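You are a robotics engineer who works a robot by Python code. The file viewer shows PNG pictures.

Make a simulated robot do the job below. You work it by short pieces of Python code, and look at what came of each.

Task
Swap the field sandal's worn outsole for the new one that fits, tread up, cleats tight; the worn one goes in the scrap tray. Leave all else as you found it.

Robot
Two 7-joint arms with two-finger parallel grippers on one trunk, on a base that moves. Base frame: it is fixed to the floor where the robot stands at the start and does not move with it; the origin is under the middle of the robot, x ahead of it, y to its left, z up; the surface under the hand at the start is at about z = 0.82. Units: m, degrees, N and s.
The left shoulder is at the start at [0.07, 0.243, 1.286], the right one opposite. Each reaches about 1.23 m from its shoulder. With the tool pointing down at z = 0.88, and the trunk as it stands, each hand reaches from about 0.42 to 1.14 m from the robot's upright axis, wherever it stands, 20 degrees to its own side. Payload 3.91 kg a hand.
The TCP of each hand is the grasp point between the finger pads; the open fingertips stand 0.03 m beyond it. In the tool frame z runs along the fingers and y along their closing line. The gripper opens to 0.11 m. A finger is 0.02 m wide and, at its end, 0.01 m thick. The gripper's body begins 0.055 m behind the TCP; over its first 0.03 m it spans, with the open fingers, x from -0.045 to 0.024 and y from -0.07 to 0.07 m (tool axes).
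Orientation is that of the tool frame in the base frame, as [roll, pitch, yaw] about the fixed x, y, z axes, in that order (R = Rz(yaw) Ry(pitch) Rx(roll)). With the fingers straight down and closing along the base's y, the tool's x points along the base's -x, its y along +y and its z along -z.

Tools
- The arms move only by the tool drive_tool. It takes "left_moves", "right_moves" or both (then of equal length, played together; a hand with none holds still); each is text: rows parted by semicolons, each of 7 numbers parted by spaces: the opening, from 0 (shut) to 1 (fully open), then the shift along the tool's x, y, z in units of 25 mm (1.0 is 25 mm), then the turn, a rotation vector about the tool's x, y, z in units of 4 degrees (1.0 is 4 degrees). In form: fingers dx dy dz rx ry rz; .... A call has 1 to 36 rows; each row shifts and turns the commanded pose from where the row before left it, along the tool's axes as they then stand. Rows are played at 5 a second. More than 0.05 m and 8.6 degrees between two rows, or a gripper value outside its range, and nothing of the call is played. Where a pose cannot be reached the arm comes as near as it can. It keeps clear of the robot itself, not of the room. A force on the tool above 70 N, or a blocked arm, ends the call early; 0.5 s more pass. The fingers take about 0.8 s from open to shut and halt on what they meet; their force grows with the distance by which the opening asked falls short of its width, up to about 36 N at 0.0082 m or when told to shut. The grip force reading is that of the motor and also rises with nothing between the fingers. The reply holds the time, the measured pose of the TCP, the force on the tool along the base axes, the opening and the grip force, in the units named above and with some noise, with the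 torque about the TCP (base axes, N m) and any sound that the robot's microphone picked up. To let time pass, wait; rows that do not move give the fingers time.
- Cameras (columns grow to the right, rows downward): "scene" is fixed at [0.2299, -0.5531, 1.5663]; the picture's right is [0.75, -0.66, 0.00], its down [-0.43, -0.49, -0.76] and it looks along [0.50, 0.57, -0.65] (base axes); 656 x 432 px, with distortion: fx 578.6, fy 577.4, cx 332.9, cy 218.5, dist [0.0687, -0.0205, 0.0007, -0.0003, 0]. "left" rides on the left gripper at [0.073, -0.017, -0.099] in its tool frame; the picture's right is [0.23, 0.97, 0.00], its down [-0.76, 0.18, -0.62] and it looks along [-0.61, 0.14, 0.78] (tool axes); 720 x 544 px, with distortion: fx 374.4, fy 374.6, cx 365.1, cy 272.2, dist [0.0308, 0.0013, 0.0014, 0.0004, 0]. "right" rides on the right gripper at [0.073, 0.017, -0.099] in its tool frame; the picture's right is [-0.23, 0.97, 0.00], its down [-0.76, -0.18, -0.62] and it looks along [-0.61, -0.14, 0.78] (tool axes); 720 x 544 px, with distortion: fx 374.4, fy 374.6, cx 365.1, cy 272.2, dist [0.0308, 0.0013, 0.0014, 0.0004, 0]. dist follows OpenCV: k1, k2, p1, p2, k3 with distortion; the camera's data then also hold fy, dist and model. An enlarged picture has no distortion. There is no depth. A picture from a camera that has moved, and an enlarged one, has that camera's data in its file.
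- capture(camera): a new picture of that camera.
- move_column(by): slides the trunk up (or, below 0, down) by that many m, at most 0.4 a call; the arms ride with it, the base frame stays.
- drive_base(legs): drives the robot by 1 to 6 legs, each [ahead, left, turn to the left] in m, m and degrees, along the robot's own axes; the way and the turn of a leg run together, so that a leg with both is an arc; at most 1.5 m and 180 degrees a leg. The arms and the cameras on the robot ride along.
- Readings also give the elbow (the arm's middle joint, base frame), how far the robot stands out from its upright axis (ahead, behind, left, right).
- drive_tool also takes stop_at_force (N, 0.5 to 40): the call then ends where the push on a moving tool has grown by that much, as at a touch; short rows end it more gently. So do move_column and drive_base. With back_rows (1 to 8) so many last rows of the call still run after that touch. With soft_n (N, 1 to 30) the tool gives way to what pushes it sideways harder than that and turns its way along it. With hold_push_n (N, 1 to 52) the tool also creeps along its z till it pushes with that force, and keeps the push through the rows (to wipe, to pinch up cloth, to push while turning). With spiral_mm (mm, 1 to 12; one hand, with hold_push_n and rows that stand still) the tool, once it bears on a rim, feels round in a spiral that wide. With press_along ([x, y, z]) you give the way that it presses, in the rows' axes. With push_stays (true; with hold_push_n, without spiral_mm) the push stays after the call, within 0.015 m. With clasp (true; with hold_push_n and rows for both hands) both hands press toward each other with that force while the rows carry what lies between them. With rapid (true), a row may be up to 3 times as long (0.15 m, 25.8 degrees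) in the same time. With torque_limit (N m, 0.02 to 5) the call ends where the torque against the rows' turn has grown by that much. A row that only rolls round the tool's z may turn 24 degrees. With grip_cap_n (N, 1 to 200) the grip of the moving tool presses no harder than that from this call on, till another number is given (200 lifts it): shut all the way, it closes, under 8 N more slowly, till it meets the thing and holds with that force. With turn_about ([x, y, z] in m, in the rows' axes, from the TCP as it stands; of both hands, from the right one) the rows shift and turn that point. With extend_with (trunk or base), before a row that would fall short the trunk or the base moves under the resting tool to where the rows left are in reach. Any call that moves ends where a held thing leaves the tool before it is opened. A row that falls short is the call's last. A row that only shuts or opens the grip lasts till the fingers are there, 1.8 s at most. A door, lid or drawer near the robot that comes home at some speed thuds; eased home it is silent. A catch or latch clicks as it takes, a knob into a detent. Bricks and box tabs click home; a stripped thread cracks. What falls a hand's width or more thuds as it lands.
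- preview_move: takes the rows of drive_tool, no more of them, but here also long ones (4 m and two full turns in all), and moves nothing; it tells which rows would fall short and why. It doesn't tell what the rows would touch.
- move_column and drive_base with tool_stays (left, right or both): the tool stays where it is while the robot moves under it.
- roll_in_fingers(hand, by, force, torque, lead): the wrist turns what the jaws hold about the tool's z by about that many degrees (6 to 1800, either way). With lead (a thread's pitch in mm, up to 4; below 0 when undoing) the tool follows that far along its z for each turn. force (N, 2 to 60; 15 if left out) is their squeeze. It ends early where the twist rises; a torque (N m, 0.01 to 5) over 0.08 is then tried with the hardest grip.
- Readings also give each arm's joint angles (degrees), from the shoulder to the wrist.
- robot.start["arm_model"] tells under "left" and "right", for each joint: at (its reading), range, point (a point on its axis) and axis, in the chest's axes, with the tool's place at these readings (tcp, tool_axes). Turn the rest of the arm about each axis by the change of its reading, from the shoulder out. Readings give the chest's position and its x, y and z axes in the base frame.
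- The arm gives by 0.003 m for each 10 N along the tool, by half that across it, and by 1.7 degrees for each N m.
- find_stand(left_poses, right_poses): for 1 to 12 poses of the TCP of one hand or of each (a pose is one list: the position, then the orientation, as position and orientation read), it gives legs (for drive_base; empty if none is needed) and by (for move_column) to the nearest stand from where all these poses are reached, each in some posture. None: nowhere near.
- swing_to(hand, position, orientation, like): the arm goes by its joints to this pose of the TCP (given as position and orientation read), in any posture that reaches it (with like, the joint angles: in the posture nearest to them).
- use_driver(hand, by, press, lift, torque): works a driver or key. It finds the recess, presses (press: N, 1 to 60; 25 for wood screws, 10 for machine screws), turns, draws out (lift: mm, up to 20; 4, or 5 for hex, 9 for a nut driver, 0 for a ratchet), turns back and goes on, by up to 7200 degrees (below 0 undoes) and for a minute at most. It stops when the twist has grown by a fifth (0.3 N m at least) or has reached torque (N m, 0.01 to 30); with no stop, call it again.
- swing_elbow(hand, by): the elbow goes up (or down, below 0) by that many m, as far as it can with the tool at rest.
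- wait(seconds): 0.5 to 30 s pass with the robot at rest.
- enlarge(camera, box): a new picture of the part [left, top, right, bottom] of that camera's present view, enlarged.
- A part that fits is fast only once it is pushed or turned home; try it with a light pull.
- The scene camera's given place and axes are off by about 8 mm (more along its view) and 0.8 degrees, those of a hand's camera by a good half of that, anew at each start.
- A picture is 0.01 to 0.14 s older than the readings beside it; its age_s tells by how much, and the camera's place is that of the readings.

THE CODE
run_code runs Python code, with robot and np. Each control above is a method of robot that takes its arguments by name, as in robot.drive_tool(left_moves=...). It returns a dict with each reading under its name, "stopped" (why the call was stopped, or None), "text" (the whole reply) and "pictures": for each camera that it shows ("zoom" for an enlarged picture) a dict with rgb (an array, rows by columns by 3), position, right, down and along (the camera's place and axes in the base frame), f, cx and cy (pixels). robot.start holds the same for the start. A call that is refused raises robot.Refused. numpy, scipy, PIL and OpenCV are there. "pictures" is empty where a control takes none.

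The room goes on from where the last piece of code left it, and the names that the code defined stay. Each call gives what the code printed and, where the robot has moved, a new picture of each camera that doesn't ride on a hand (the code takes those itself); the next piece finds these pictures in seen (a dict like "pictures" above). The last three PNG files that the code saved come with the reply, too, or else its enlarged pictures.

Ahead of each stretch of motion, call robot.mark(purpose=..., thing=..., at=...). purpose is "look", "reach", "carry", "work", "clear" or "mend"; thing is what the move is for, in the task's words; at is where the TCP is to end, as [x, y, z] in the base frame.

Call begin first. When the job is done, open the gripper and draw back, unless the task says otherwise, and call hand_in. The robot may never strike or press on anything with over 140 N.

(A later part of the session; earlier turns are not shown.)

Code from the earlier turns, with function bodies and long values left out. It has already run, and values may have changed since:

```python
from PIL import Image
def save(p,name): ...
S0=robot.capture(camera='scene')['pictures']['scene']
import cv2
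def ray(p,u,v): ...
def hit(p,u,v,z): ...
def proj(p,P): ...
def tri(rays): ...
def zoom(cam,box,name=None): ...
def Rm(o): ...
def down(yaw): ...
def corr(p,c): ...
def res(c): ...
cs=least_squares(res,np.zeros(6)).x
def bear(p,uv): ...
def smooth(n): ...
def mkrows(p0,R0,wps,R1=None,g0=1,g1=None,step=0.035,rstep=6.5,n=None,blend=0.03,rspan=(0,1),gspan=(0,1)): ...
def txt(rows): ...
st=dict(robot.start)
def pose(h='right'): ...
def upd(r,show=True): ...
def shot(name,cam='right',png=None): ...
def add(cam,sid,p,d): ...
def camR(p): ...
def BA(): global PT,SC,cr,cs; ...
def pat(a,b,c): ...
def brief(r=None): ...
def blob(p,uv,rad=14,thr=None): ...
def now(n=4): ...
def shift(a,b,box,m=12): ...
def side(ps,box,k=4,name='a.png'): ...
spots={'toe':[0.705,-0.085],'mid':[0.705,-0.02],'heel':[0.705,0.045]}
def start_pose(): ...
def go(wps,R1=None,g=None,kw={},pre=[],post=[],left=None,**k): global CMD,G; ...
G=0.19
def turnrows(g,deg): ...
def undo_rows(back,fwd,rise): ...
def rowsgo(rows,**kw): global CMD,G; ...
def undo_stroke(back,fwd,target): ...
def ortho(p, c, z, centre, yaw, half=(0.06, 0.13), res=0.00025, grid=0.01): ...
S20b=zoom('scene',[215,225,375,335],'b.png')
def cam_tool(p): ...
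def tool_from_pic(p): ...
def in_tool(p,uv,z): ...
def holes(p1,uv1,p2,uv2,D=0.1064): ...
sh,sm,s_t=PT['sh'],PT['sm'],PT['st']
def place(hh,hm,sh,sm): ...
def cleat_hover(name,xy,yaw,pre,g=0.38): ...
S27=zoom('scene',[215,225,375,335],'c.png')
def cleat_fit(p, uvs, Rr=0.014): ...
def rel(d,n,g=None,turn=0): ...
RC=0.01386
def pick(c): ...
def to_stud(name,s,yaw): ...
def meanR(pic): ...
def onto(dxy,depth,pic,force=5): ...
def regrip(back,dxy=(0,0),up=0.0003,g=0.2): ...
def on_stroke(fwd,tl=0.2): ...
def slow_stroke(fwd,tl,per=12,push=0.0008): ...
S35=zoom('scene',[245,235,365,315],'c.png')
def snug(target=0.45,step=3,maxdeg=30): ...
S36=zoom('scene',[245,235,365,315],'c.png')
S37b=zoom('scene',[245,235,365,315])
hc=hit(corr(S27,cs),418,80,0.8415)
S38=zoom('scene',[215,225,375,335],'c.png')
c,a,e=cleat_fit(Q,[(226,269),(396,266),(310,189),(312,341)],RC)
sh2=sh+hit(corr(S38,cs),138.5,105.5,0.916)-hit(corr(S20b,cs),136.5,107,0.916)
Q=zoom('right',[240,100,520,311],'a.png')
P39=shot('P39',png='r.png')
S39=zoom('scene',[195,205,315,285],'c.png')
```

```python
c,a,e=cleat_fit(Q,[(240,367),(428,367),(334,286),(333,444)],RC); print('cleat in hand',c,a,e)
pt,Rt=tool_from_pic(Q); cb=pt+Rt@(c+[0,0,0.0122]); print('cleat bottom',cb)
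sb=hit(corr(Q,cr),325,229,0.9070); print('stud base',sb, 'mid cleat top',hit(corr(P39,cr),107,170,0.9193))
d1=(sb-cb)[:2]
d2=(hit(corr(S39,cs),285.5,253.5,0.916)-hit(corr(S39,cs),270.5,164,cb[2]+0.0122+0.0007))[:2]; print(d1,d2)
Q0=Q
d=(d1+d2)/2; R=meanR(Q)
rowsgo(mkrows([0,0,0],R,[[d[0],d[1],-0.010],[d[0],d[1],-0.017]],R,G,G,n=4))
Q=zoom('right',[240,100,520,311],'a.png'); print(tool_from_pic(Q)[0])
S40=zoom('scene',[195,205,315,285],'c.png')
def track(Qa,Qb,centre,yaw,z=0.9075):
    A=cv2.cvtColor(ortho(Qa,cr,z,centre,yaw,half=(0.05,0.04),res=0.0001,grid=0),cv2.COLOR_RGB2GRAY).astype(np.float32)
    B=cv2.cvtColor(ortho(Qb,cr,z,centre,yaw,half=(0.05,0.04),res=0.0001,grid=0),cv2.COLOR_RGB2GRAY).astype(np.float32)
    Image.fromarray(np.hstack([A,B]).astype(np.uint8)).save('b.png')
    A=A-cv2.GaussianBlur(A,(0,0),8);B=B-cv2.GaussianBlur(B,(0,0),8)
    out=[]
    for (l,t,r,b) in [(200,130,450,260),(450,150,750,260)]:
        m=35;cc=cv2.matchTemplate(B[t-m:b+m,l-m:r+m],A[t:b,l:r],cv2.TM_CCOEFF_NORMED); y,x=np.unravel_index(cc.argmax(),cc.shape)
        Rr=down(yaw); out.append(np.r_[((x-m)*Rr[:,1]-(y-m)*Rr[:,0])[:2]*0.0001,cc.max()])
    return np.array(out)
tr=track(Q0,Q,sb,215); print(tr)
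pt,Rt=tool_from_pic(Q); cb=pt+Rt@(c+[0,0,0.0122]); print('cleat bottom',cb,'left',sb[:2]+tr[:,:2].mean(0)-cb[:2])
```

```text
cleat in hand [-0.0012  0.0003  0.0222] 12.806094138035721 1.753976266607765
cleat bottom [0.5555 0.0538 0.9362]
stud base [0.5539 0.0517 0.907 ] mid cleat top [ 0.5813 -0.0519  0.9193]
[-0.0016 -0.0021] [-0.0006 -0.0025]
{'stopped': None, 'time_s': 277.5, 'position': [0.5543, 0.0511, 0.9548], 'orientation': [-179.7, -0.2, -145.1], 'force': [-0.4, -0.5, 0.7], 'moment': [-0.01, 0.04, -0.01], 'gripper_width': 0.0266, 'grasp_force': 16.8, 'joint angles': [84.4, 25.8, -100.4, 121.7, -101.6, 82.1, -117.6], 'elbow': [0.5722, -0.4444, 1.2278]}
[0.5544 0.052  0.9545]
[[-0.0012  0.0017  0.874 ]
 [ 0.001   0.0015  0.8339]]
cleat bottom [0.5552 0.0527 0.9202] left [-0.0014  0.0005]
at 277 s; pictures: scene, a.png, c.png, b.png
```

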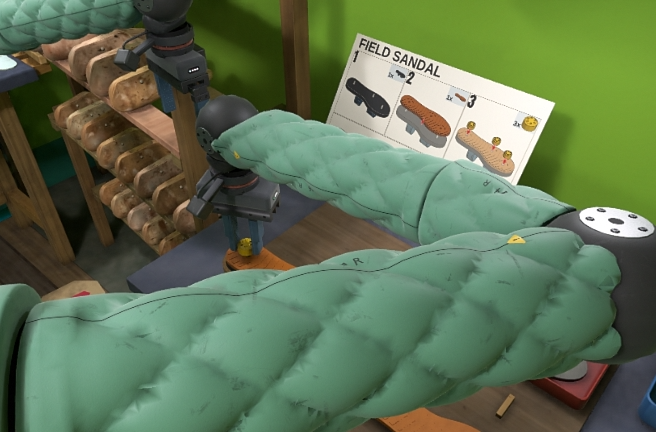

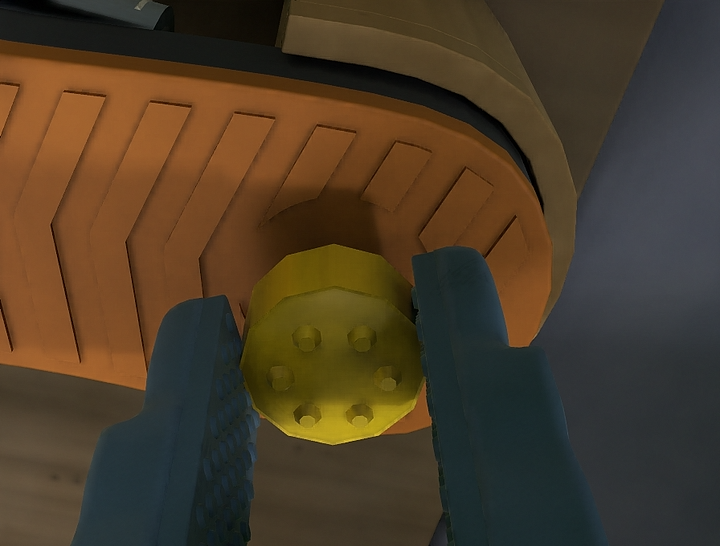

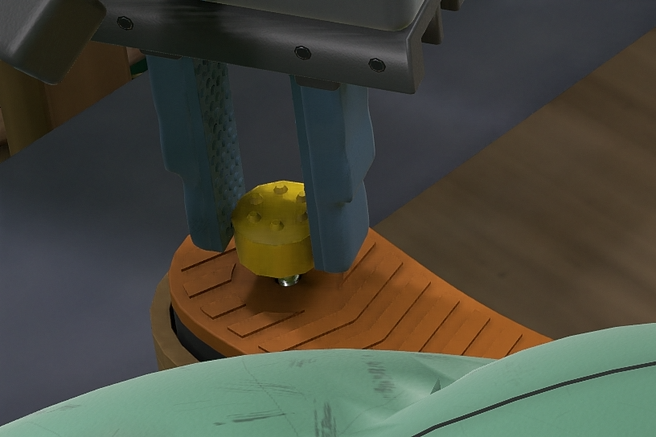

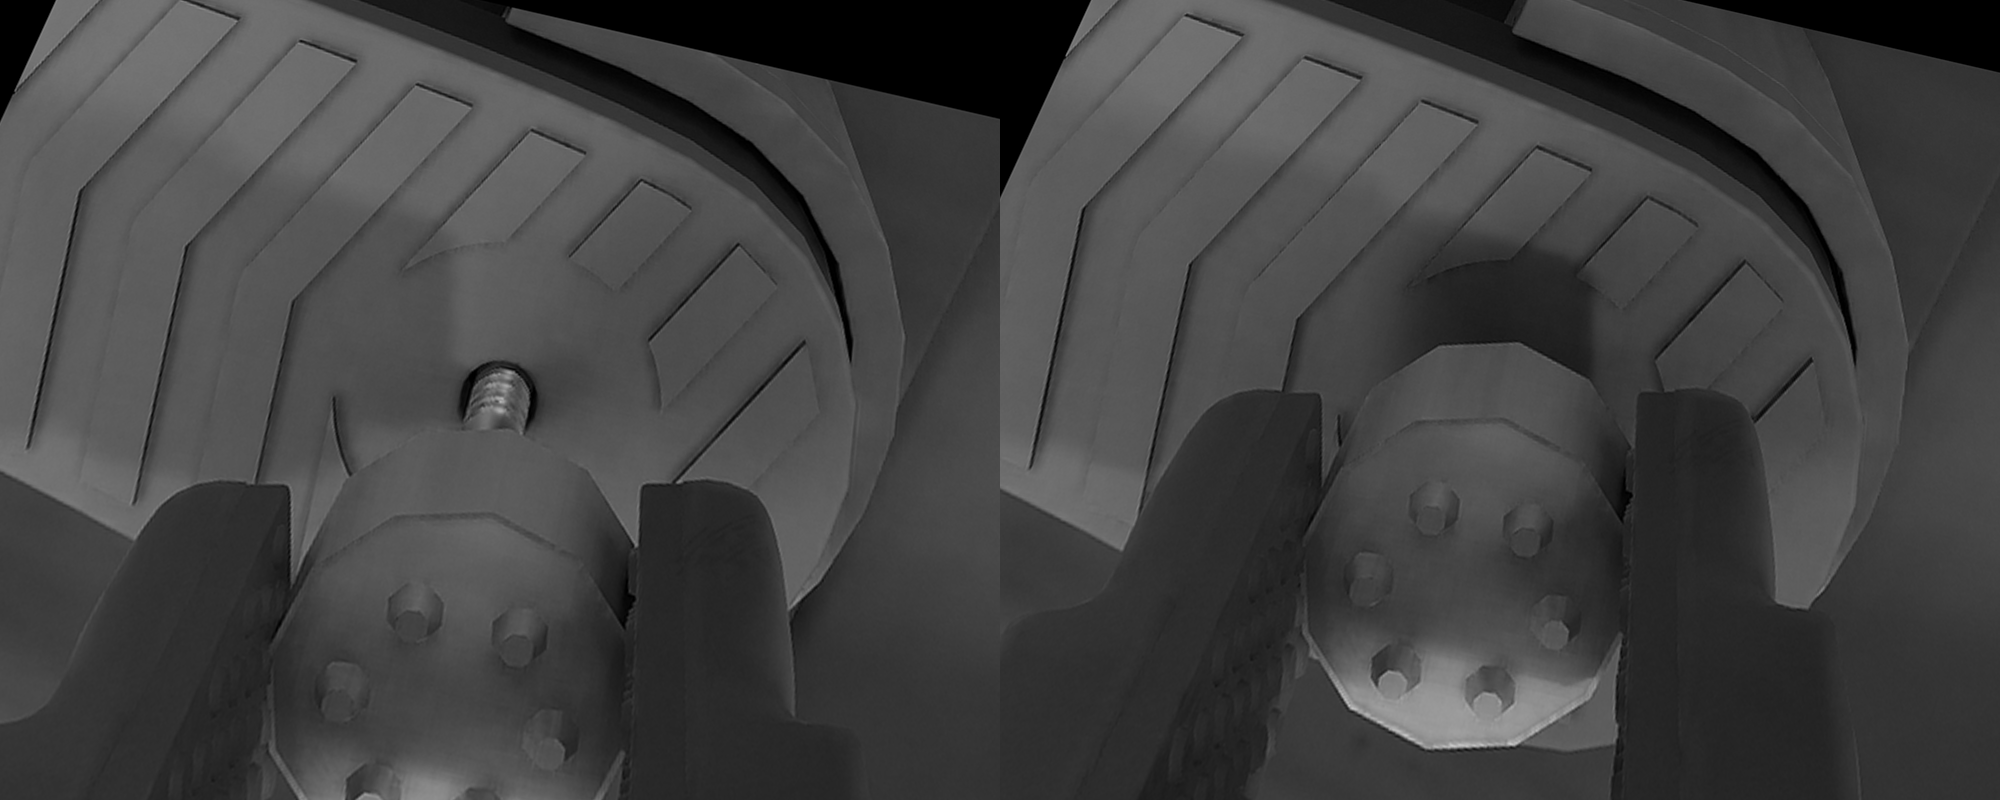

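```python
def lower_on(dxy,depth):
    d=pose()[1].T@np.array([dxy[0],dxy[1],0])/0.025; n=9
    return rowsgo([[G,d[0],d[1],depth/n/0.025,0,0,0]]+[[G,0,0,depth/n/0.025,0,0,0]]*(n-1),stop_at_force=8)
lower_on([-0.0001,0.0004],0.0125)
P41=shot('P41',png='r.png'); print(tool_from_pic(P41)[0])
S41=zoom('scene',[195,205,315,285],'c.png')
```

```text
{'stopped': None, 'time_s': 279.4, 'position': [0.5545, 0.0515, 0.9442], 'orientation': [-179.8, -0.1, -145.1], 'force': [1.8, -0.5, 6.4], 'moment': [0.04, 0.01, 0.02], 'gripper_width': 0.0266, 'grasp_force': 17.0, 'joint angles': [83.7, 25.7, -100.8, 121.4, -102.6, 81.6, -117.7], 'elbow': [0.5664, -0.4444, 1.2217]}
[0.5552 0.0502 0.9439]
at 279 s; pictures: scene, r.png, c.png
```

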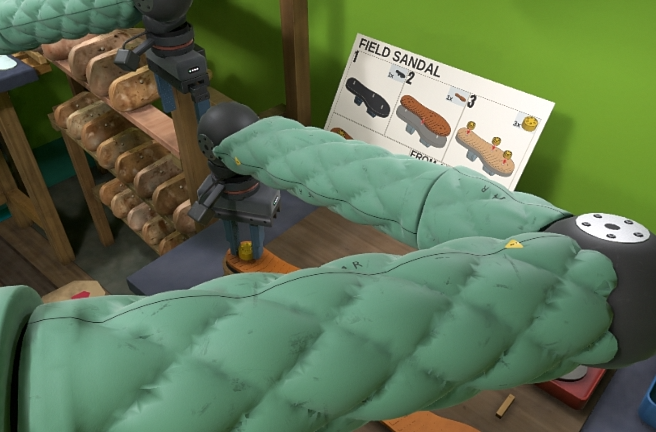

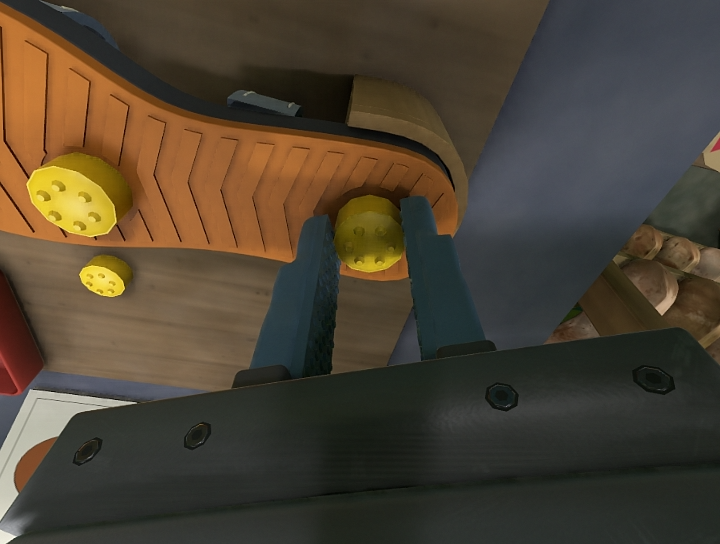

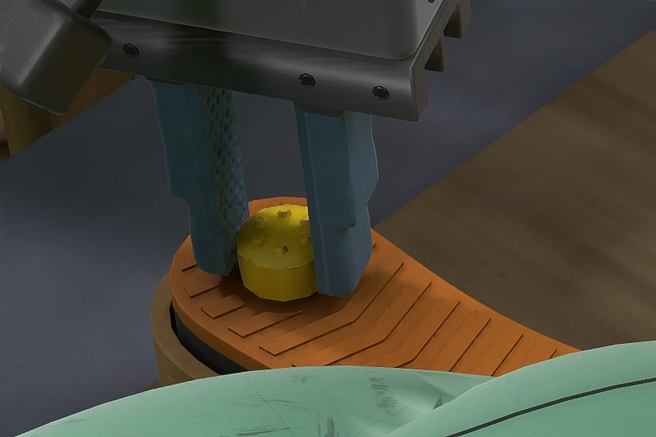

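```python
def screw_on():
    r=rowsgo([[G,0,0,0,0,0,1.5]]+turnrows(G,244),torque_limit=0.25)
    for k in range(3):
        if r['stopped']: return r
        F=np.array(r['right_force'][:2])
        if np.linalg.norm(r['right_force'])>14: return r
        r=regrip(240,np.clip(F*0.00008,-0.0006,0.0006))
        if r['stopped']: return r
        r=on_stroke(240,0.22)
    if r['stopped']: return r
    regrip(210,g=0.15); return slow_stroke(210,0.3,per=8,push=0.0006)
robot.mark(purpose='work',thing='heel cleat',at=[0.555,0.0515,0.94])
r=screw_on()
P42=shot('P42',png='r.png'); print(tool_from_pic(P42)[0])
S42=zoom('scene',[195,205,315,285],'c.png')
```

```text
{'stopped': None, 'time_s': 282.6, 'position': [0.5557, 0.0511, 0.9425], 'orientation': [179.8, -0.7, -35.4], 'force': [2.8, -5.6, 5.1], 'moment': [-0.03, 0.0, 0.04], 'gripper_width': 0.0266, 'grasp_force': 17.5, 'joint angles': [63.1, 25.7, -79.9, 121.4, -112.8, 100.8, 126.5], 'elbow': [0.5235, -0.4447, 1.0637]}
{'stopped': None, 'time_s': 287.1, 'position': [0.554, 0.0499, 0.9409], 'orientation': [-179.8, 0.3, -155.1], 'force': [0.3, -0.3, 0.2], 'moment': [0.01, -0.03, 0.04], 'gripper_width': 0.0266, 'grasp_force': 14.8, 'joint angles': [83.5, 25.8, -101.0, 121.5, -103.2, 81.4, -107.6], 'elbow': [0.5688, -0.4448, 1.2193]}
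{'stopped': None, 'time_s': 290.1, 'position': [0.5551, 0.0513, 0.9405], 'orientation': [-180.0, 0.0, -35.3], 'force': [1.7, -0.6, -0.2], 'moment': [-0.06, -0.05, 0.04], 'gripper_width': 0.0264, 'grasp_force': 17.3, 'joint angles': [62.9, 25.9, -79.8, 121.3, -112.7, 100.2, 126.3], 'elbow': [0.5195, -0.446, 1.0624]}
{'stopped': None, 'time_s': 294.2, 'position': [0.5547, 0.0505, 0.9408], 'orientation': [-179.7, 0.1, -154.9], 'force': [2.0, -0.5, 1.2], 'moment': [0.05, -0.07, 0.0], 'gripper_width': 0.0264, 'grasp_force': 18.1, 'joint angles': [83.5, 25.7, -101.1, 121.4, -103.0, 81.5, -107.8], 'elbow': [0.5707, -0.4429, 1.2239]}
{'stopped': None, 'time_s': 296.9, 'position': [0.5542, 0.05, 0.9409], 'orientation': [179.8, 0.0, -35.0], 'force': [-2.3, 0.7, 1.1], 'moment': [0.04, 0.02, -0.03], 'gripper_width': 0.0264, 'grasp_force': 18.0, 'joint angles': [63.0, 25.8, -80.0, 121.2, -112.5, 100.4, 126.2], 'elbow': [0.5228, -0.4454, 1.0594]}
{'stopped': None, 'time_s': 301.2, 'position': [0.5543, 0.0498, 0.9411], 'orientation': [-179.7, 0.2, -154.9], 'force': [1.4, -2.5, 1.5], 'moment': [0.03, 0.0, -0.03], 'gripper_width': 0.0264, 'grasp_force': 17.7, 'joint angles': [84.0, 25.6, -101.5, 121.4, -102.8, 81.1, -107.6], 'elbow': [0.5705, -0.4436, 1.223]}
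{'stopped': None, 'time_s': 303.9, 'position': [0.5546, 0.0498, 0.9404], 'orientation': [180.0, 0.0, -35.0], 'force': [0.9, -2.0, 2.3], 'moment': [-0.12, -0.02, 0.01], 'gripper_width': 0.0264, 'grasp_force': 18.0, 'joint angles': [62.7, 25.9, -79.7, 121.3, -112.7, 100.4, 126.1], 'elbow': [0.5185, -0.4463, 1.0572]}
{'stopped': None, 'time_s': 307.4, 'position': [0.5544, 0.0525, 0.9395], 'orientation': [180.0, 0.4, 175.1], 'force': [0.8, 0.8, 0.6], 'moment': [-0.03, -0.03, 0.04], 'gripper_width': 0.026, 'grasp_force': 34.9, 'joint angles': [81.9, 26.0, -99.6, 121.4, -104.1, 82.8, -78.0], 'elbow': [0.5641, -0.446, 1.2069]}
{'stopped': 'stopped in row 17 (right hand): the torque grew by the amount asked; the commanded pose is now the measured one', 'time_s': 311.5, 'position': [0.5547, 0.052, 0.9392], 'orientation': [-180.0, 0.1, 49.7], 'force': [-1.6, -0.1, 0.7], 'moment': [0.07, -0.03, -0.21], 'gripper_width': 0.026, 'grasp_force': 35.0, 'joint angles': [71.6, 26.7, -89.0, 121.2, -108.3, 92.1, 44.2], 'elbow': [0.5442, -0.4511, 1.1258]}
  >> stopped in row 17 (right hand): the torque grew by the amount asked; the commanded pose is now the measured one
[0.5547 0.0489 0.9392]
at 311 s; pictures: scene, r.png, c.png
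```

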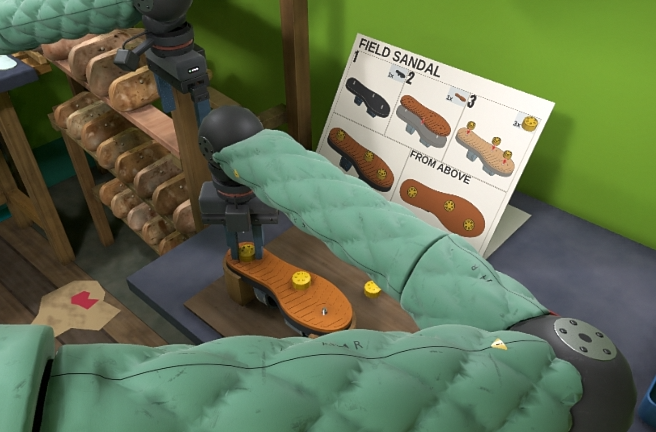

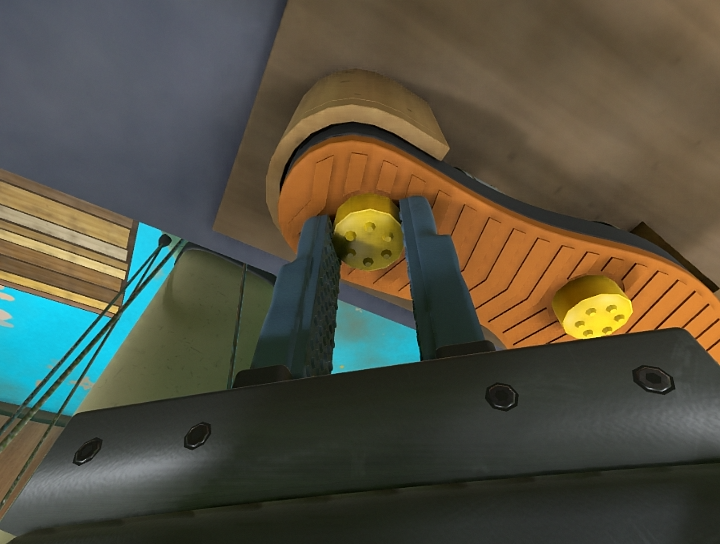

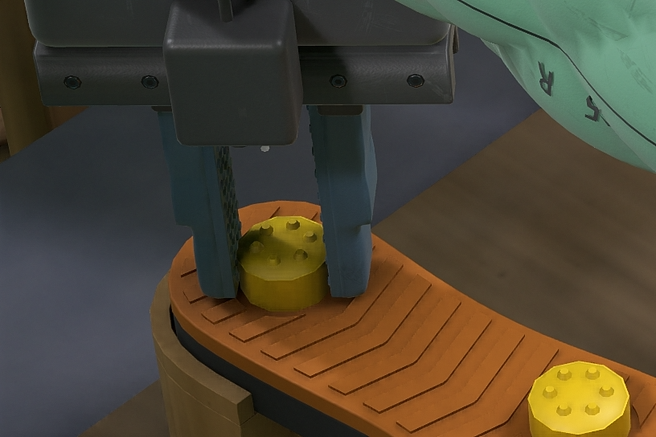

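```python
r=rowsgo([[G,0,0,0,0,0,1]]*4)
P43=shot('P43',png='r.png')
```

```text
{'stopped': None, 'time_s': 312.6, 'position': [0.5548, 0.0517, 0.9401], 'orientation': [180.0, 0.1, 34.8], 'force': [1.5, -1.4, -0.4], 'moment': [0.05, -0.04, 0.45], 'gripper_width': 0.0264, 'grasp_force': 36.1, 'joint angles': [70.2, 26.7, -87.5, 121.2, -108.9, 93.6, 58.7], 'elbow': [0.5398, -0.4538, 1.1157]}
at 313 s; pictures: scene, r.png
```

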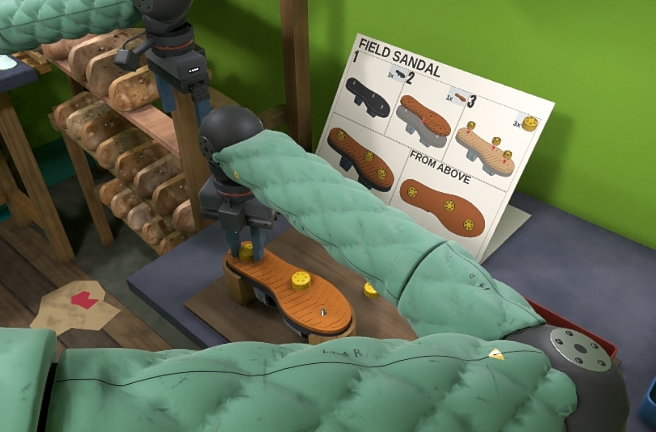

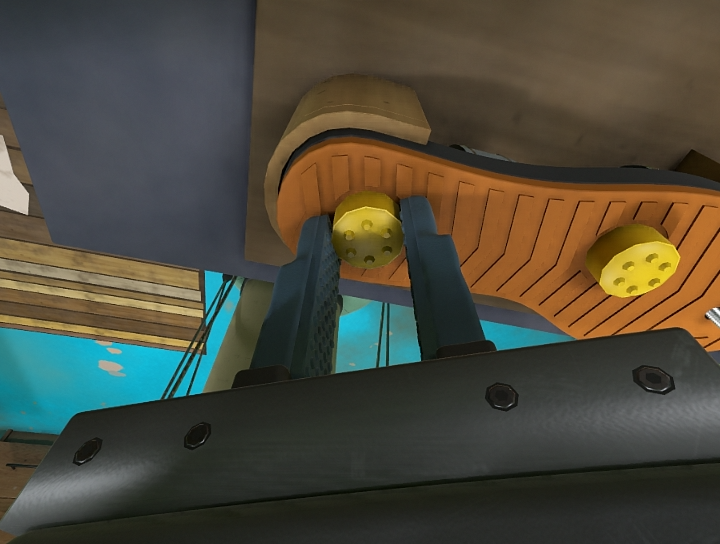

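```python
cleat_hover('toe',[0.7045,-0.0845],129.8,[0.38])
Q=zoom('right',[240,100,520,311],'a.png'); print(tool_from_pic(Q)[0])
S44=zoom('scene',[215,225,375,335],'c.png')
```

```text
{'stopped': None, 'time_s': 316.8, 'position': [0.7027, -0.0886, 0.8867], 'orientation': [179.8, 0.0, 129.0], 'force': [-0.3, -0.5, -1.0], 'moment': [0.03, -0.01, 0.0], 'gripper_width': 0.0417, 'grasp_force': 0.0, 'joint angles': [74.2, 38.0, -92.7, 108.1, -106.3, 81.8, -57.5], 'elbow': [0.5035, -0.5452, 1.1636]}
[ 0.703  -0.088   0.8857]
at 317 s; pictures: scene, a.png, c.png
```

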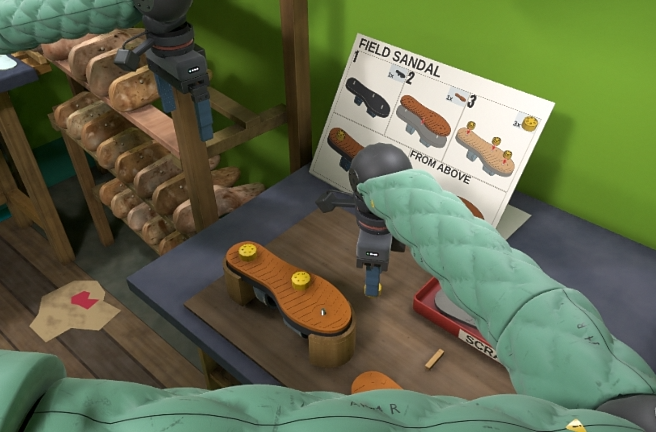

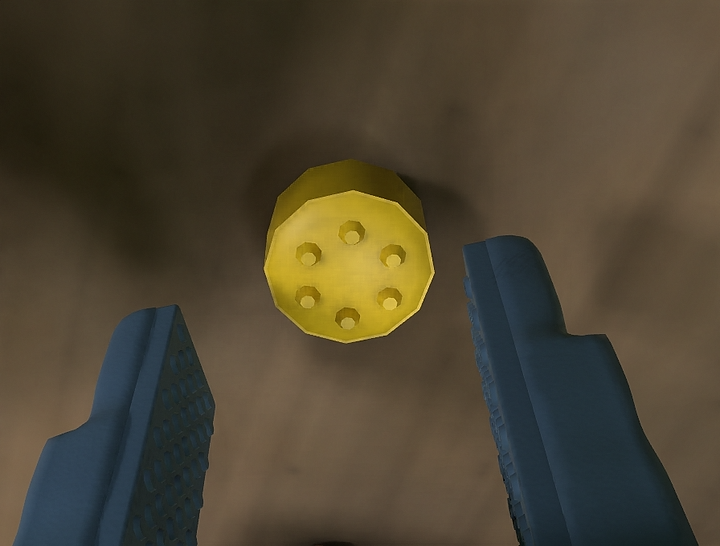

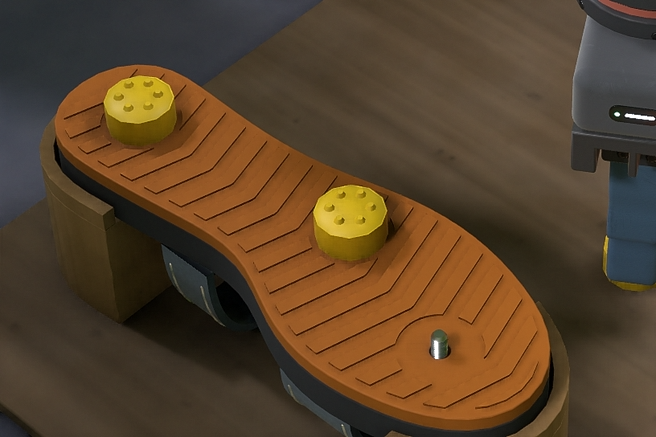

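```python
c,a,e=cleat_fit(Q,[(264,268),(434,272),(353,190),(346,343)],RC); print(c,a,e)
st2=s_t+hit(corr(S44,cs),439.5,334.5,0.916)-hit(corr(S20b,cs),438.5,333,0.916); print(st2)
c[0]-=0.0005
pick(c)
if st['right_gripper_width']>0.024: to_stud('toe',st2,205)
Q=zoom('right',[240,100,520,311],'a.png'); print(tool_from_pic(Q)[0])
P45=shot('P45',png='r.png')
S45=zoom('scene',[265,255,385,335],'c.png')
```

```text
[0.0021 0.0038 0.0447] 14.318111321171367 0.4497722893925129
[ 0.5706 -0.1183  0.9154]
{'stopped': None, 'time_s': 319.1, 'position': [0.7036, -0.0841, 0.8617], 'orientation': [-180.0, -0.2, 128.9], 'force': [-0.3, 0.3, -0.5], 'moment': [0.01, 0.0, -0.02], 'gripper_width': 0.0264, 'grasp_force': 17.9, 'joint angles': [72.9, 37.1, -93.3, 106.5, -107.6, 80.7, -57.7], 'elbow': [0.5055, -0.5373, 1.1474]}
  >> right_mean force: [-0.06, -0.07, 0.19]
{'stopped': None, 'time_s': 322.7, 'position': [0.5727, -0.1197, 0.9724], 'orientation': [-180.0, -0.1, -154.8], 'force': [-0.3, 0.3, -0.7], 'moment': [0.02, 0.01, 0.0], 'gripper_width': 0.0264, 'grasp_force': 18.4, 'joint angles': [81.7, 46.3, -95.5, 128.5, -102.1, 84.5, -122.2], 'elbow': [0.4677, -0.6085, 1.2226]}
[ 0.5722 -0.1186  0.9732]
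at 323 s; pictures: scene, a.png, r.png, c.png
```

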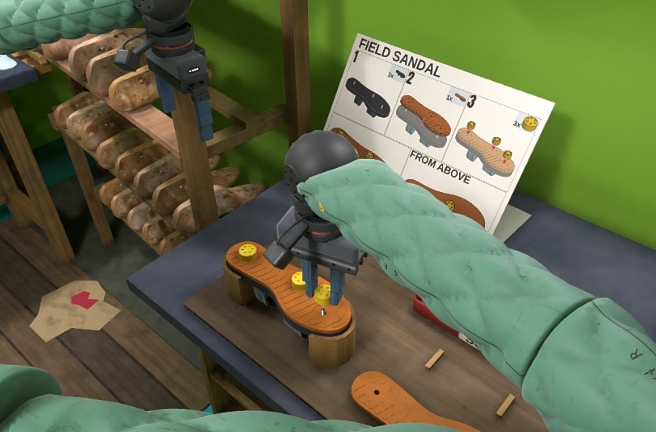

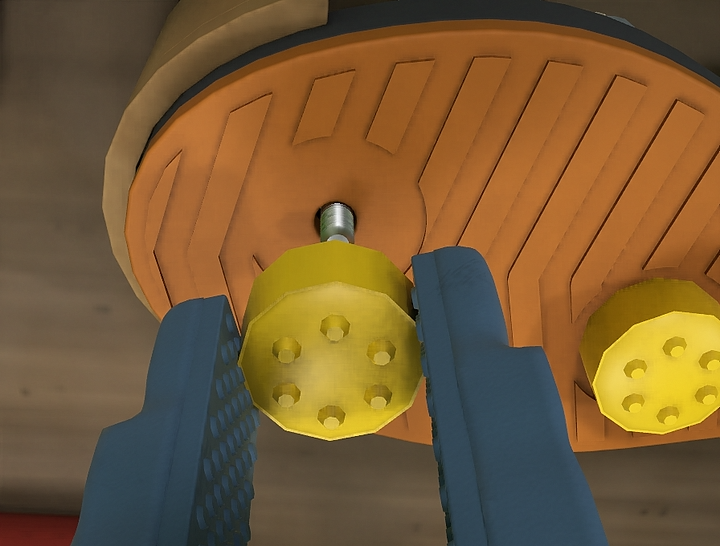

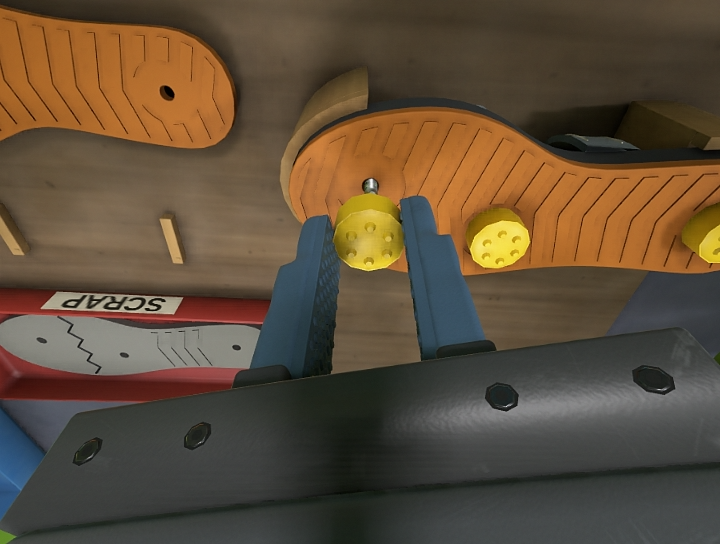

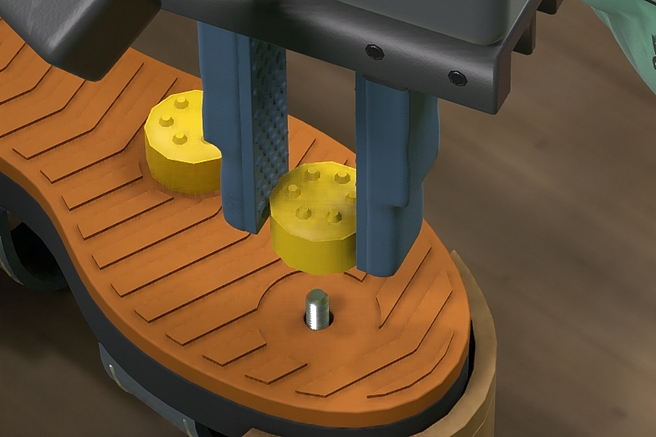

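```python
c,a,e=cleat_fit(Q,[(238,360),(428,366),(336,281),(330,440)],RC); print('cleat in hand',c,a,e)
pt,Rt=tool_from_pic(Q); cb=pt+Rt@(c+[0,0,0.0122]); print('cleat bottom',cb)
sb=hit(corr(Q,cr),336,218,0.9070); print('stud base',sb,'tip',hit(corr(Q,cr),338,243,0.916))
d1=(sb-cb)[:2]
d2=(hit(corr(S45,cs),317,294.5,0.916)-hit(corr(S45,cs),324,197.5,cb[2]+0.0122+0.0004))[:2]; print(d1,d2)
Q0=Q
d=(d1+d2)/2; R=meanR(Q)
rowsgo(mkrows([0,0,0],R,[[d[0],d[1],-0.011],[d[0],d[1],-0.0195]],R,G,G,n=4))
Q=zoom('right',[240,100,520,311],'a.png'); print(tool_from_pic(Q)[0])
S46=zoom('scene',[265,255,385,335],'c.png')
tr=track(Q0,Q,sb,205); print(tr)
pt,Rt=tool_from_pic(Q); cb=pt+Rt@(c+[0,0,0.0122]); print('cleat bottom',cb,'left',sb[:2]+tr[:,:2]-cb[:2])
```

```text
cleat in hand [-0.0001  0.0004  0.0216] 14.601132673774059 1.763102340792102
cleat bottom [ 0.572  -0.1183  0.9394]
stud base [ 0.5699 -0.1179  0.907 ] tip [ 0.5703 -0.1175  0.916 ]
[-0.0021  0.0004] [-0.0026  0.0006]
{'stopped': None, 'time_s': 323.9, 'position': [0.5706, -0.1186, 0.9521], 'orientation': [-179.9, 0.1, -154.8], 'force': [0.9, -0.4, -0.3], 'moment': [0.01, 0.0, 0.03], 'gripper_width': 0.0264, 'grasp_force': 17.5, 'joint angles': [80.2, 46.1, -96.5, 128.2, -104.5, 83.6, -121.9], 'elbow': [0.466, -0.6069, 1.2145]}
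[ 0.5703 -0.119   0.9531]
[[ 0.0006 -0.001   0.8164]
 [ 0.0006 -0.0009  0.8986]]
cleat bottom [ 0.5703 -0.1186  0.9193] left [[ 0.0002 -0.0002]
 [ 0.0003 -0.0002]]
at 324 s; pictures: scene, a.png, c.png, b.png
```

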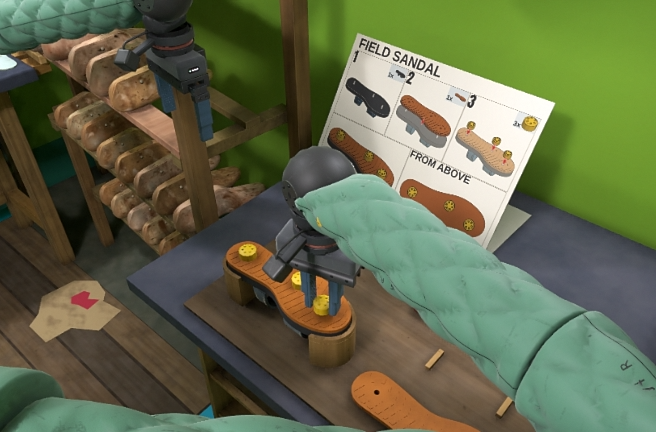

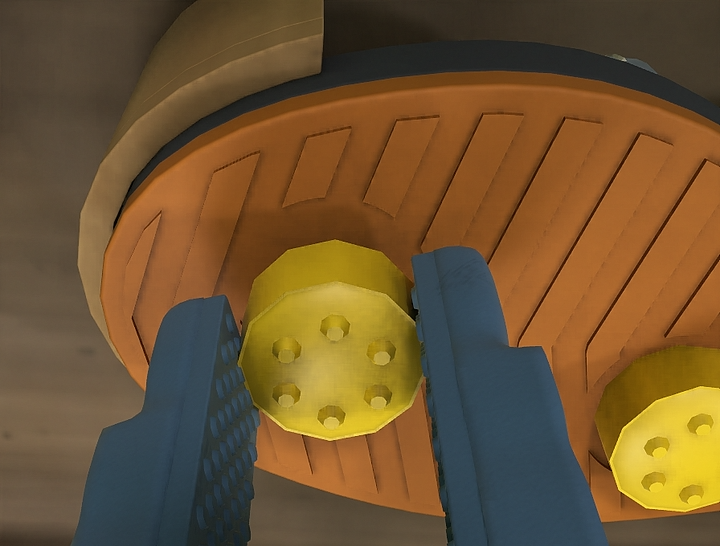

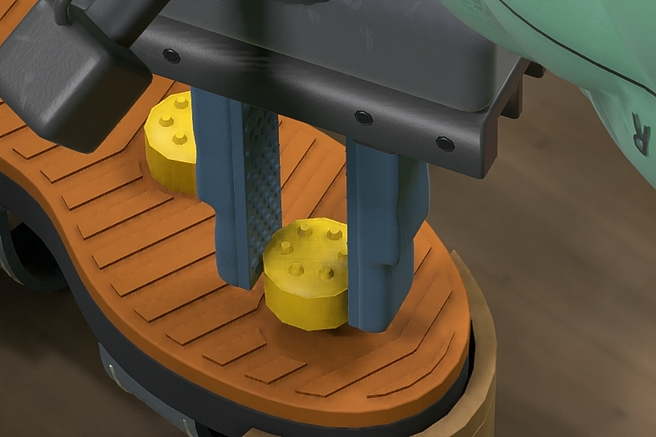

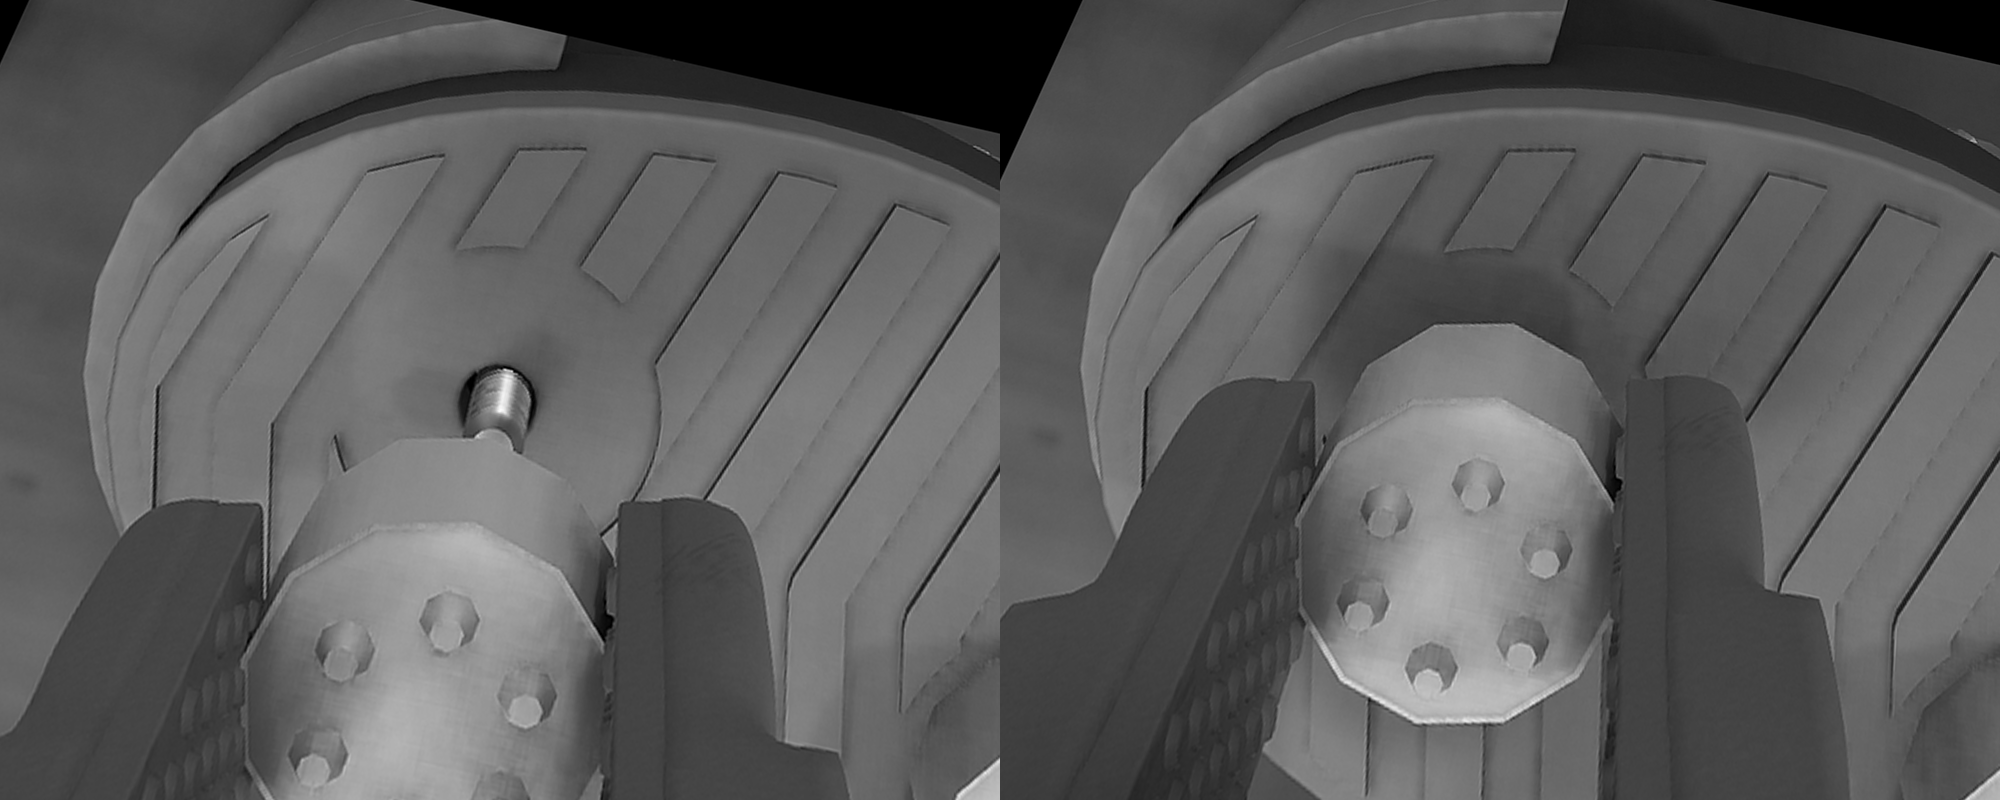

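```python
r=lower_on([0.0002,-0.0001],0.0108)
if r['right_position'][2]<0.947 and (r['right_force'][2]>2.5 or r['stopped']):
    robot.mark(purpose='work',thing='toe cleat',at=[0.5706,-0.1183,0.94])
    r=rowsgo([[G,0,0,0.04 if r['stopped'] else 0,0,0,1.5]]+turnrows(G,244),torque_limit=0.25)
    for k in range(3):
        if r['stopped'] or np.linalg.norm(r['right_force'])>14: break
        r=regrip(240,np.clip(np.array(r['right_force'][:2])*0.00008,-0.0006,0.0006))
        if r['stopped']: break
        r=on_stroke(240,0.22)
    else:
        if not r['stopped']:
            regrip(150,g=0.15)
            r=rowsgo([[G,0,0,0.0006/0.025,0,0,1.5]]+[[G,0,0,0,0,0,a/4] for a in (12,16,18,18,16,14,10,8,6,4,4,4,4)],torque_limit=0.8)
P47=shot('P47',png='r.png'); print(tool_from_pic(P47)[0])
S47=zoom('scene',[265,255,385,335],'c.png')
```

```text
{'stopped': None, 'time_s': 326.1, 'position': [0.5702, -0.1193, 0.9449], 'orientation': [-180.0, 0.2, -154.8], 'force': [3.5, -0.7, 6.7], 'moment': [0.04, 0.01, 0.03], 'gripper_width': 0.0264, 'grasp_force': 18.2, 'joint angles': [79.5, 46.1, -96.8, 127.8, -105.2, 83.1, -122.1], 'elbow': [0.4644, -0.608, 1.2065]}
{'stopped': None, 'time_s': 329.3, 'position': [0.5709, -0.1194, 0.943], 'orientation': [-179.7, -0.5, -45.0], 'force': [4.1, 0.0, 3.2], 'moment': [0.05, 0.0, 0.04], 'gripper_width': 0.0264, 'grasp_force': 17.9, 'joint angles': [60.4, 45.1, -75.2, 127.9, -111.4, 96.9, 123.6], 'elbow': [0.4285, -0.6009, 1.0894]}
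{'stopped': None, 'time_s': 333.4, 'position': [0.5698, -0.1175, 0.9435], 'orientation': [-179.9, 0.0, -164.8], 'force': [0.9, -0.2, 0.0], 'moment': [0.01, -0.02, 0.02], 'gripper_width': 0.0264, 'grasp_force': 15.1, 'joint angles': [78.7, 46.0, -95.9, 127.8, -105.3, 83.8, -112.2], 'elbow': [0.4636, -0.6044, 1.202]}
{'stopped': None, 'time_s': 336.2, 'position': [0.5699, -0.1189, 0.943], 'orientation': [179.9, -0.5, -44.9], 'force': [3.5, -1.9, 3.5], 'moment': [-0.04, -0.03, 0.02], 'gripper_width': 0.0265, 'grasp_force': 17.7, 'joint angles': [60.3, 45.0, -75.3, 127.7, -111.5, 97.1, 123.6], 'elbow': [0.4279, -0.6015, 1.0896]}
{'stopped': None, 'time_s': 340.6, 'position': [0.5689, -0.1192, 0.9419], 'orientation': [179.9, 0.1, -165.0], 'force': [-1.0, -0.7, 0.8], 'moment': [0.03, -0.04, 0.04], 'gripper_width': 0.0265, 'grasp_force': 17.8, 'joint angles': [78.7, 46.1, -96.0, 127.8, -105.5, 83.5, -112.1], 'elbow': [0.4623, -0.6072, 1.2005]}
{'stopped': None, 'time_s': 343.4, 'position': [0.5709, -0.1191, 0.9407], 'orientation': [-179.9, -0.3, -45.0], 'force': [2.3, -0.6, 1.0], 'moment': [0.02, 0.02, 0.02], 'gripper_width': 0.0265, 'grasp_force': 18.0, 'joint angles': [59.8, 45.0, -74.8, 127.7, -111.6, 97.1, 123.3], 'elbow': [0.4279, -0.5967, 1.0844]}
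{'stopped': None, 'time_s': 347.5, 'position': [0.5704, -0.1187, 0.9409], 'orientation': [-179.9, 0.4, -164.8], 'force': [-1.5, 0.2, 0.6], 'moment': [0.04, -0.05, 0.0], 'gripper_width': 0.0265, 'grasp_force': 17.8, 'joint angles': [78.9, 46.0, -96.4, 127.7, -105.8, 83.5, -112.1], 'elbow': [0.4623, -0.6073, 1.2024]}
{'stopped': None, 'time_s': 350.3, 'position': [0.5705, -0.1188, 0.9402], 'orientation': [-179.8, -0.4, -45.1], 'force': [1.3, -1.0, 1.0], 'moment': [-0.2, 0.09, -0.01], 'gripper_width': 0.0265, 'grasp_force': 16.8, 'joint angles': [60.3, 45.1, -75.4, 127.7, -111.5, 96.7, 123.6], 'elbow': [0.4283, -0.598, 1.091]}
{'stopped': None, 'time_s': 353.5, 'position': [0.5715, -0.1177, 0.9387], 'orientation': [179.9, 0.3, 105.1], 'force': [-1.5, 0.5, -0.1], 'moment': [-0.01, -0.01, 0.07], 'gripper_width': 0.0264, 'grasp_force': 35.1, 'joint angles': [72.9, 46.1, -89.7, 127.6, -107.5, 87.7, -23.3], 'elbow': [0.4548, -0.6069, 1.1682]}
{'stopped': None, 'time_s': 357.0, 'position': [0.5713, -0.1182, 0.9383], 'orientation': [179.9, -0.3, -34.0], 'force': [0.4, -1.5, 0.8], 'moment': [0.03, -0.05, 0.46], 'gripper_width': 0.0261, 'grasp_force': 35.8, 'joint angles': [61.1, 45.1, -76.5, 127.6, -111.3, 96.2, 112.9], 'elbow': [0.4327, -0.6001, 1.0973]}
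[ 0.5702 -0.1184  0.9397]
at 357 s; pictures: scene, r.png, c.png
```

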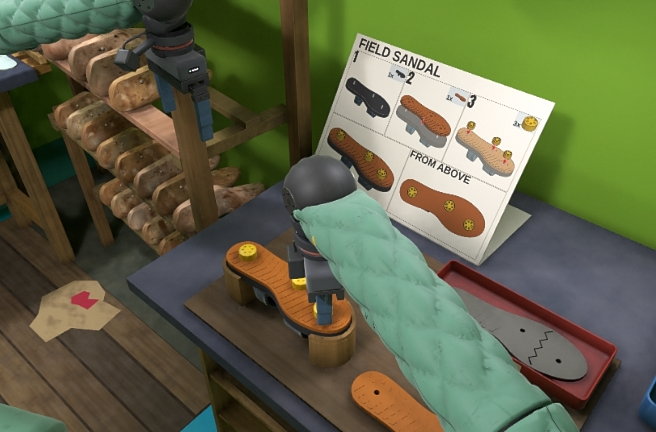

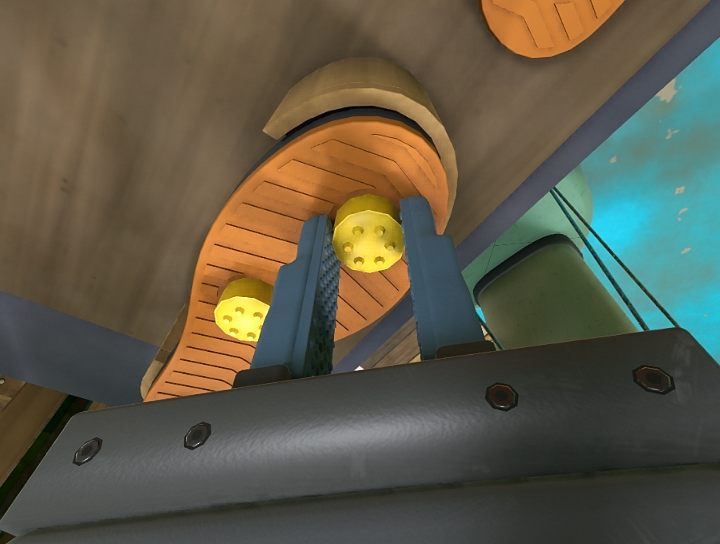

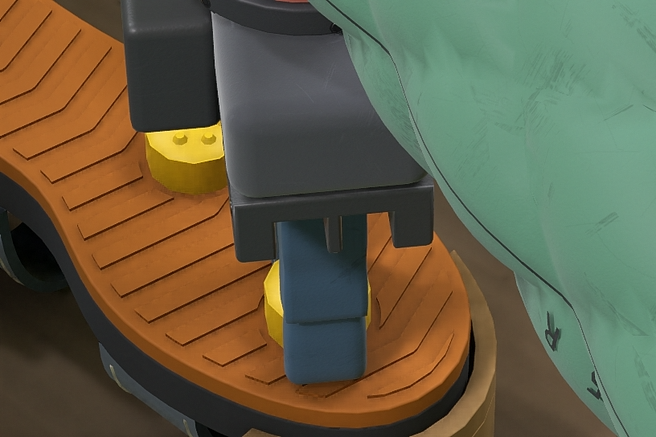

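```python
p,R=pose()
robot.mark(purpose='clear',thing='toe cleat',at=[0.72,-0.33,1.08])
go([[p[0],p[1],1.02],[0.72,-0.33,1.08]],down(20),g=1.0,gspan=(0.2,0.8),pre=[0.38],step=0.028,rspan=(0.15,1),blend=0.04)
F1=zoom('scene',[205,225,385,375],'a.png')
F2=zoom('scene',[330,230,656,432],'b.png')
PF=shot('PF',png='r.png')
SF=shot('SF','scene')
print('other sole',shift(S0,SF,(352,368,410,415),m=8),'sheet',shift(S0,SF,(330,40,450,190),m=8),'stand',shift(S0,SF,(305,340,358,370),m=8),'tray',shift(S0,SF,(410,262,450,320),m=8))
```

```text
{'stopped': None, 'time_s': 361.2, 'position': [0.7142, -0.3329, 1.0798], 'orientation': [-179.7, -0.3, 19.2], 'force': [-0.2, 0.1, 0.2], 'moment': [-0.01, 0.01, 0.0], 'gripper_width': 0.1102, 'grasp_force': 0.0, 'joint angles': [71.9, 59.7, -68.2, 112.5, -96.3, 98.4, 31.4], 'elbow': [0.3628, -0.6904, 1.203]}
other sole (np.float64(-0.20000000000000018), np.float64(0.0), 0.9816647171974182) sheet (np.float64(0.0), np.float64(0.0), 0.9997225999832153) stand (np.float64(-0.20000000000000018), np.float64(0.0), 0.9910034537315369) tray (np.float64(-0.40000000000000036), np.float64(0.1999999999999993), 0.8807669878005981)
at 361 s; pictures: scene, a.png, b.png, r.png
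```

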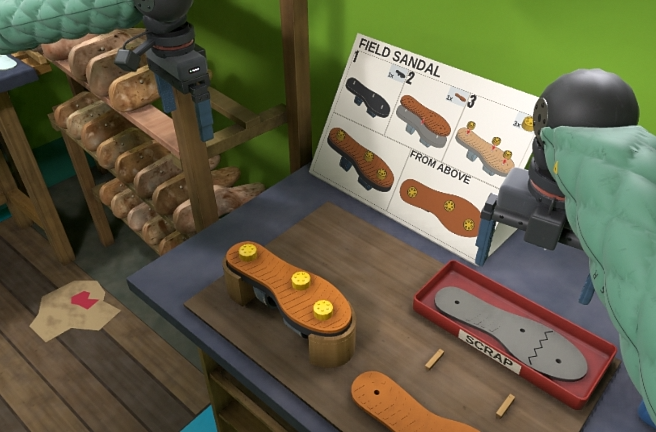

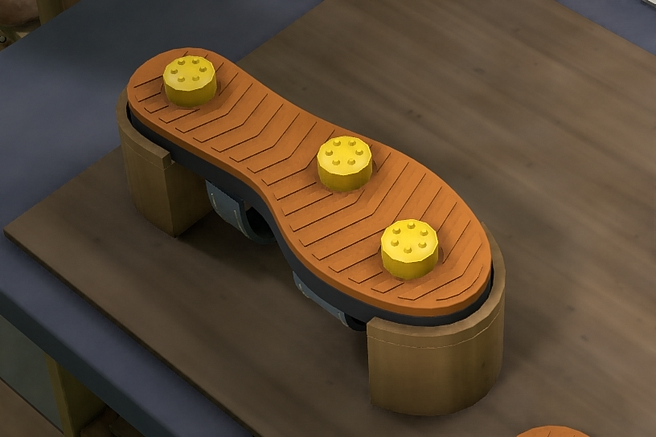

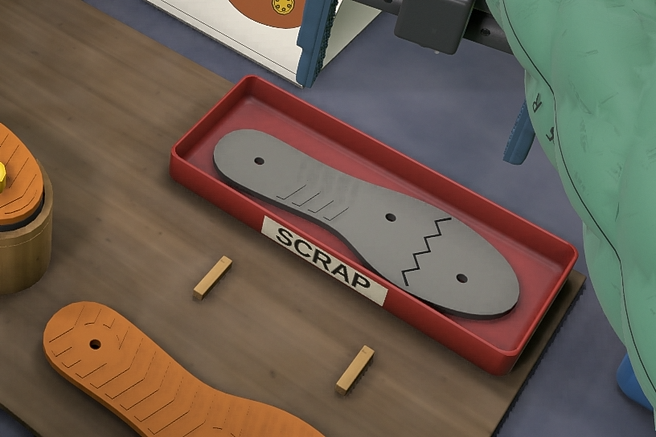

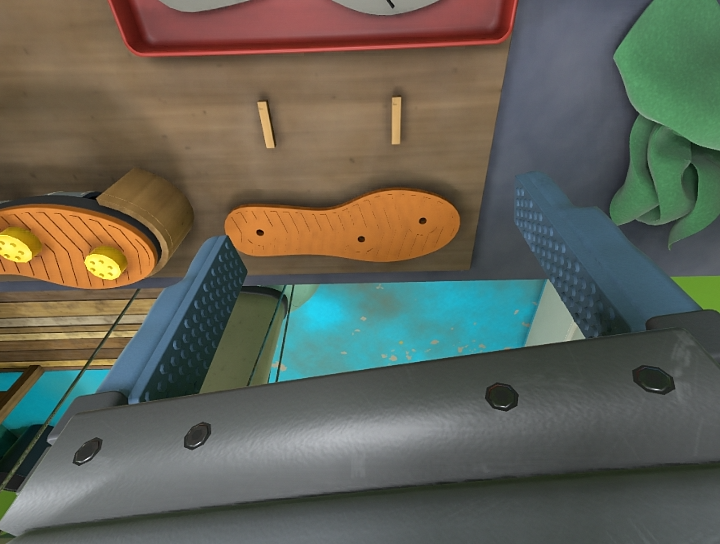

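Request:
hand_in()

```text
Handed in.
```

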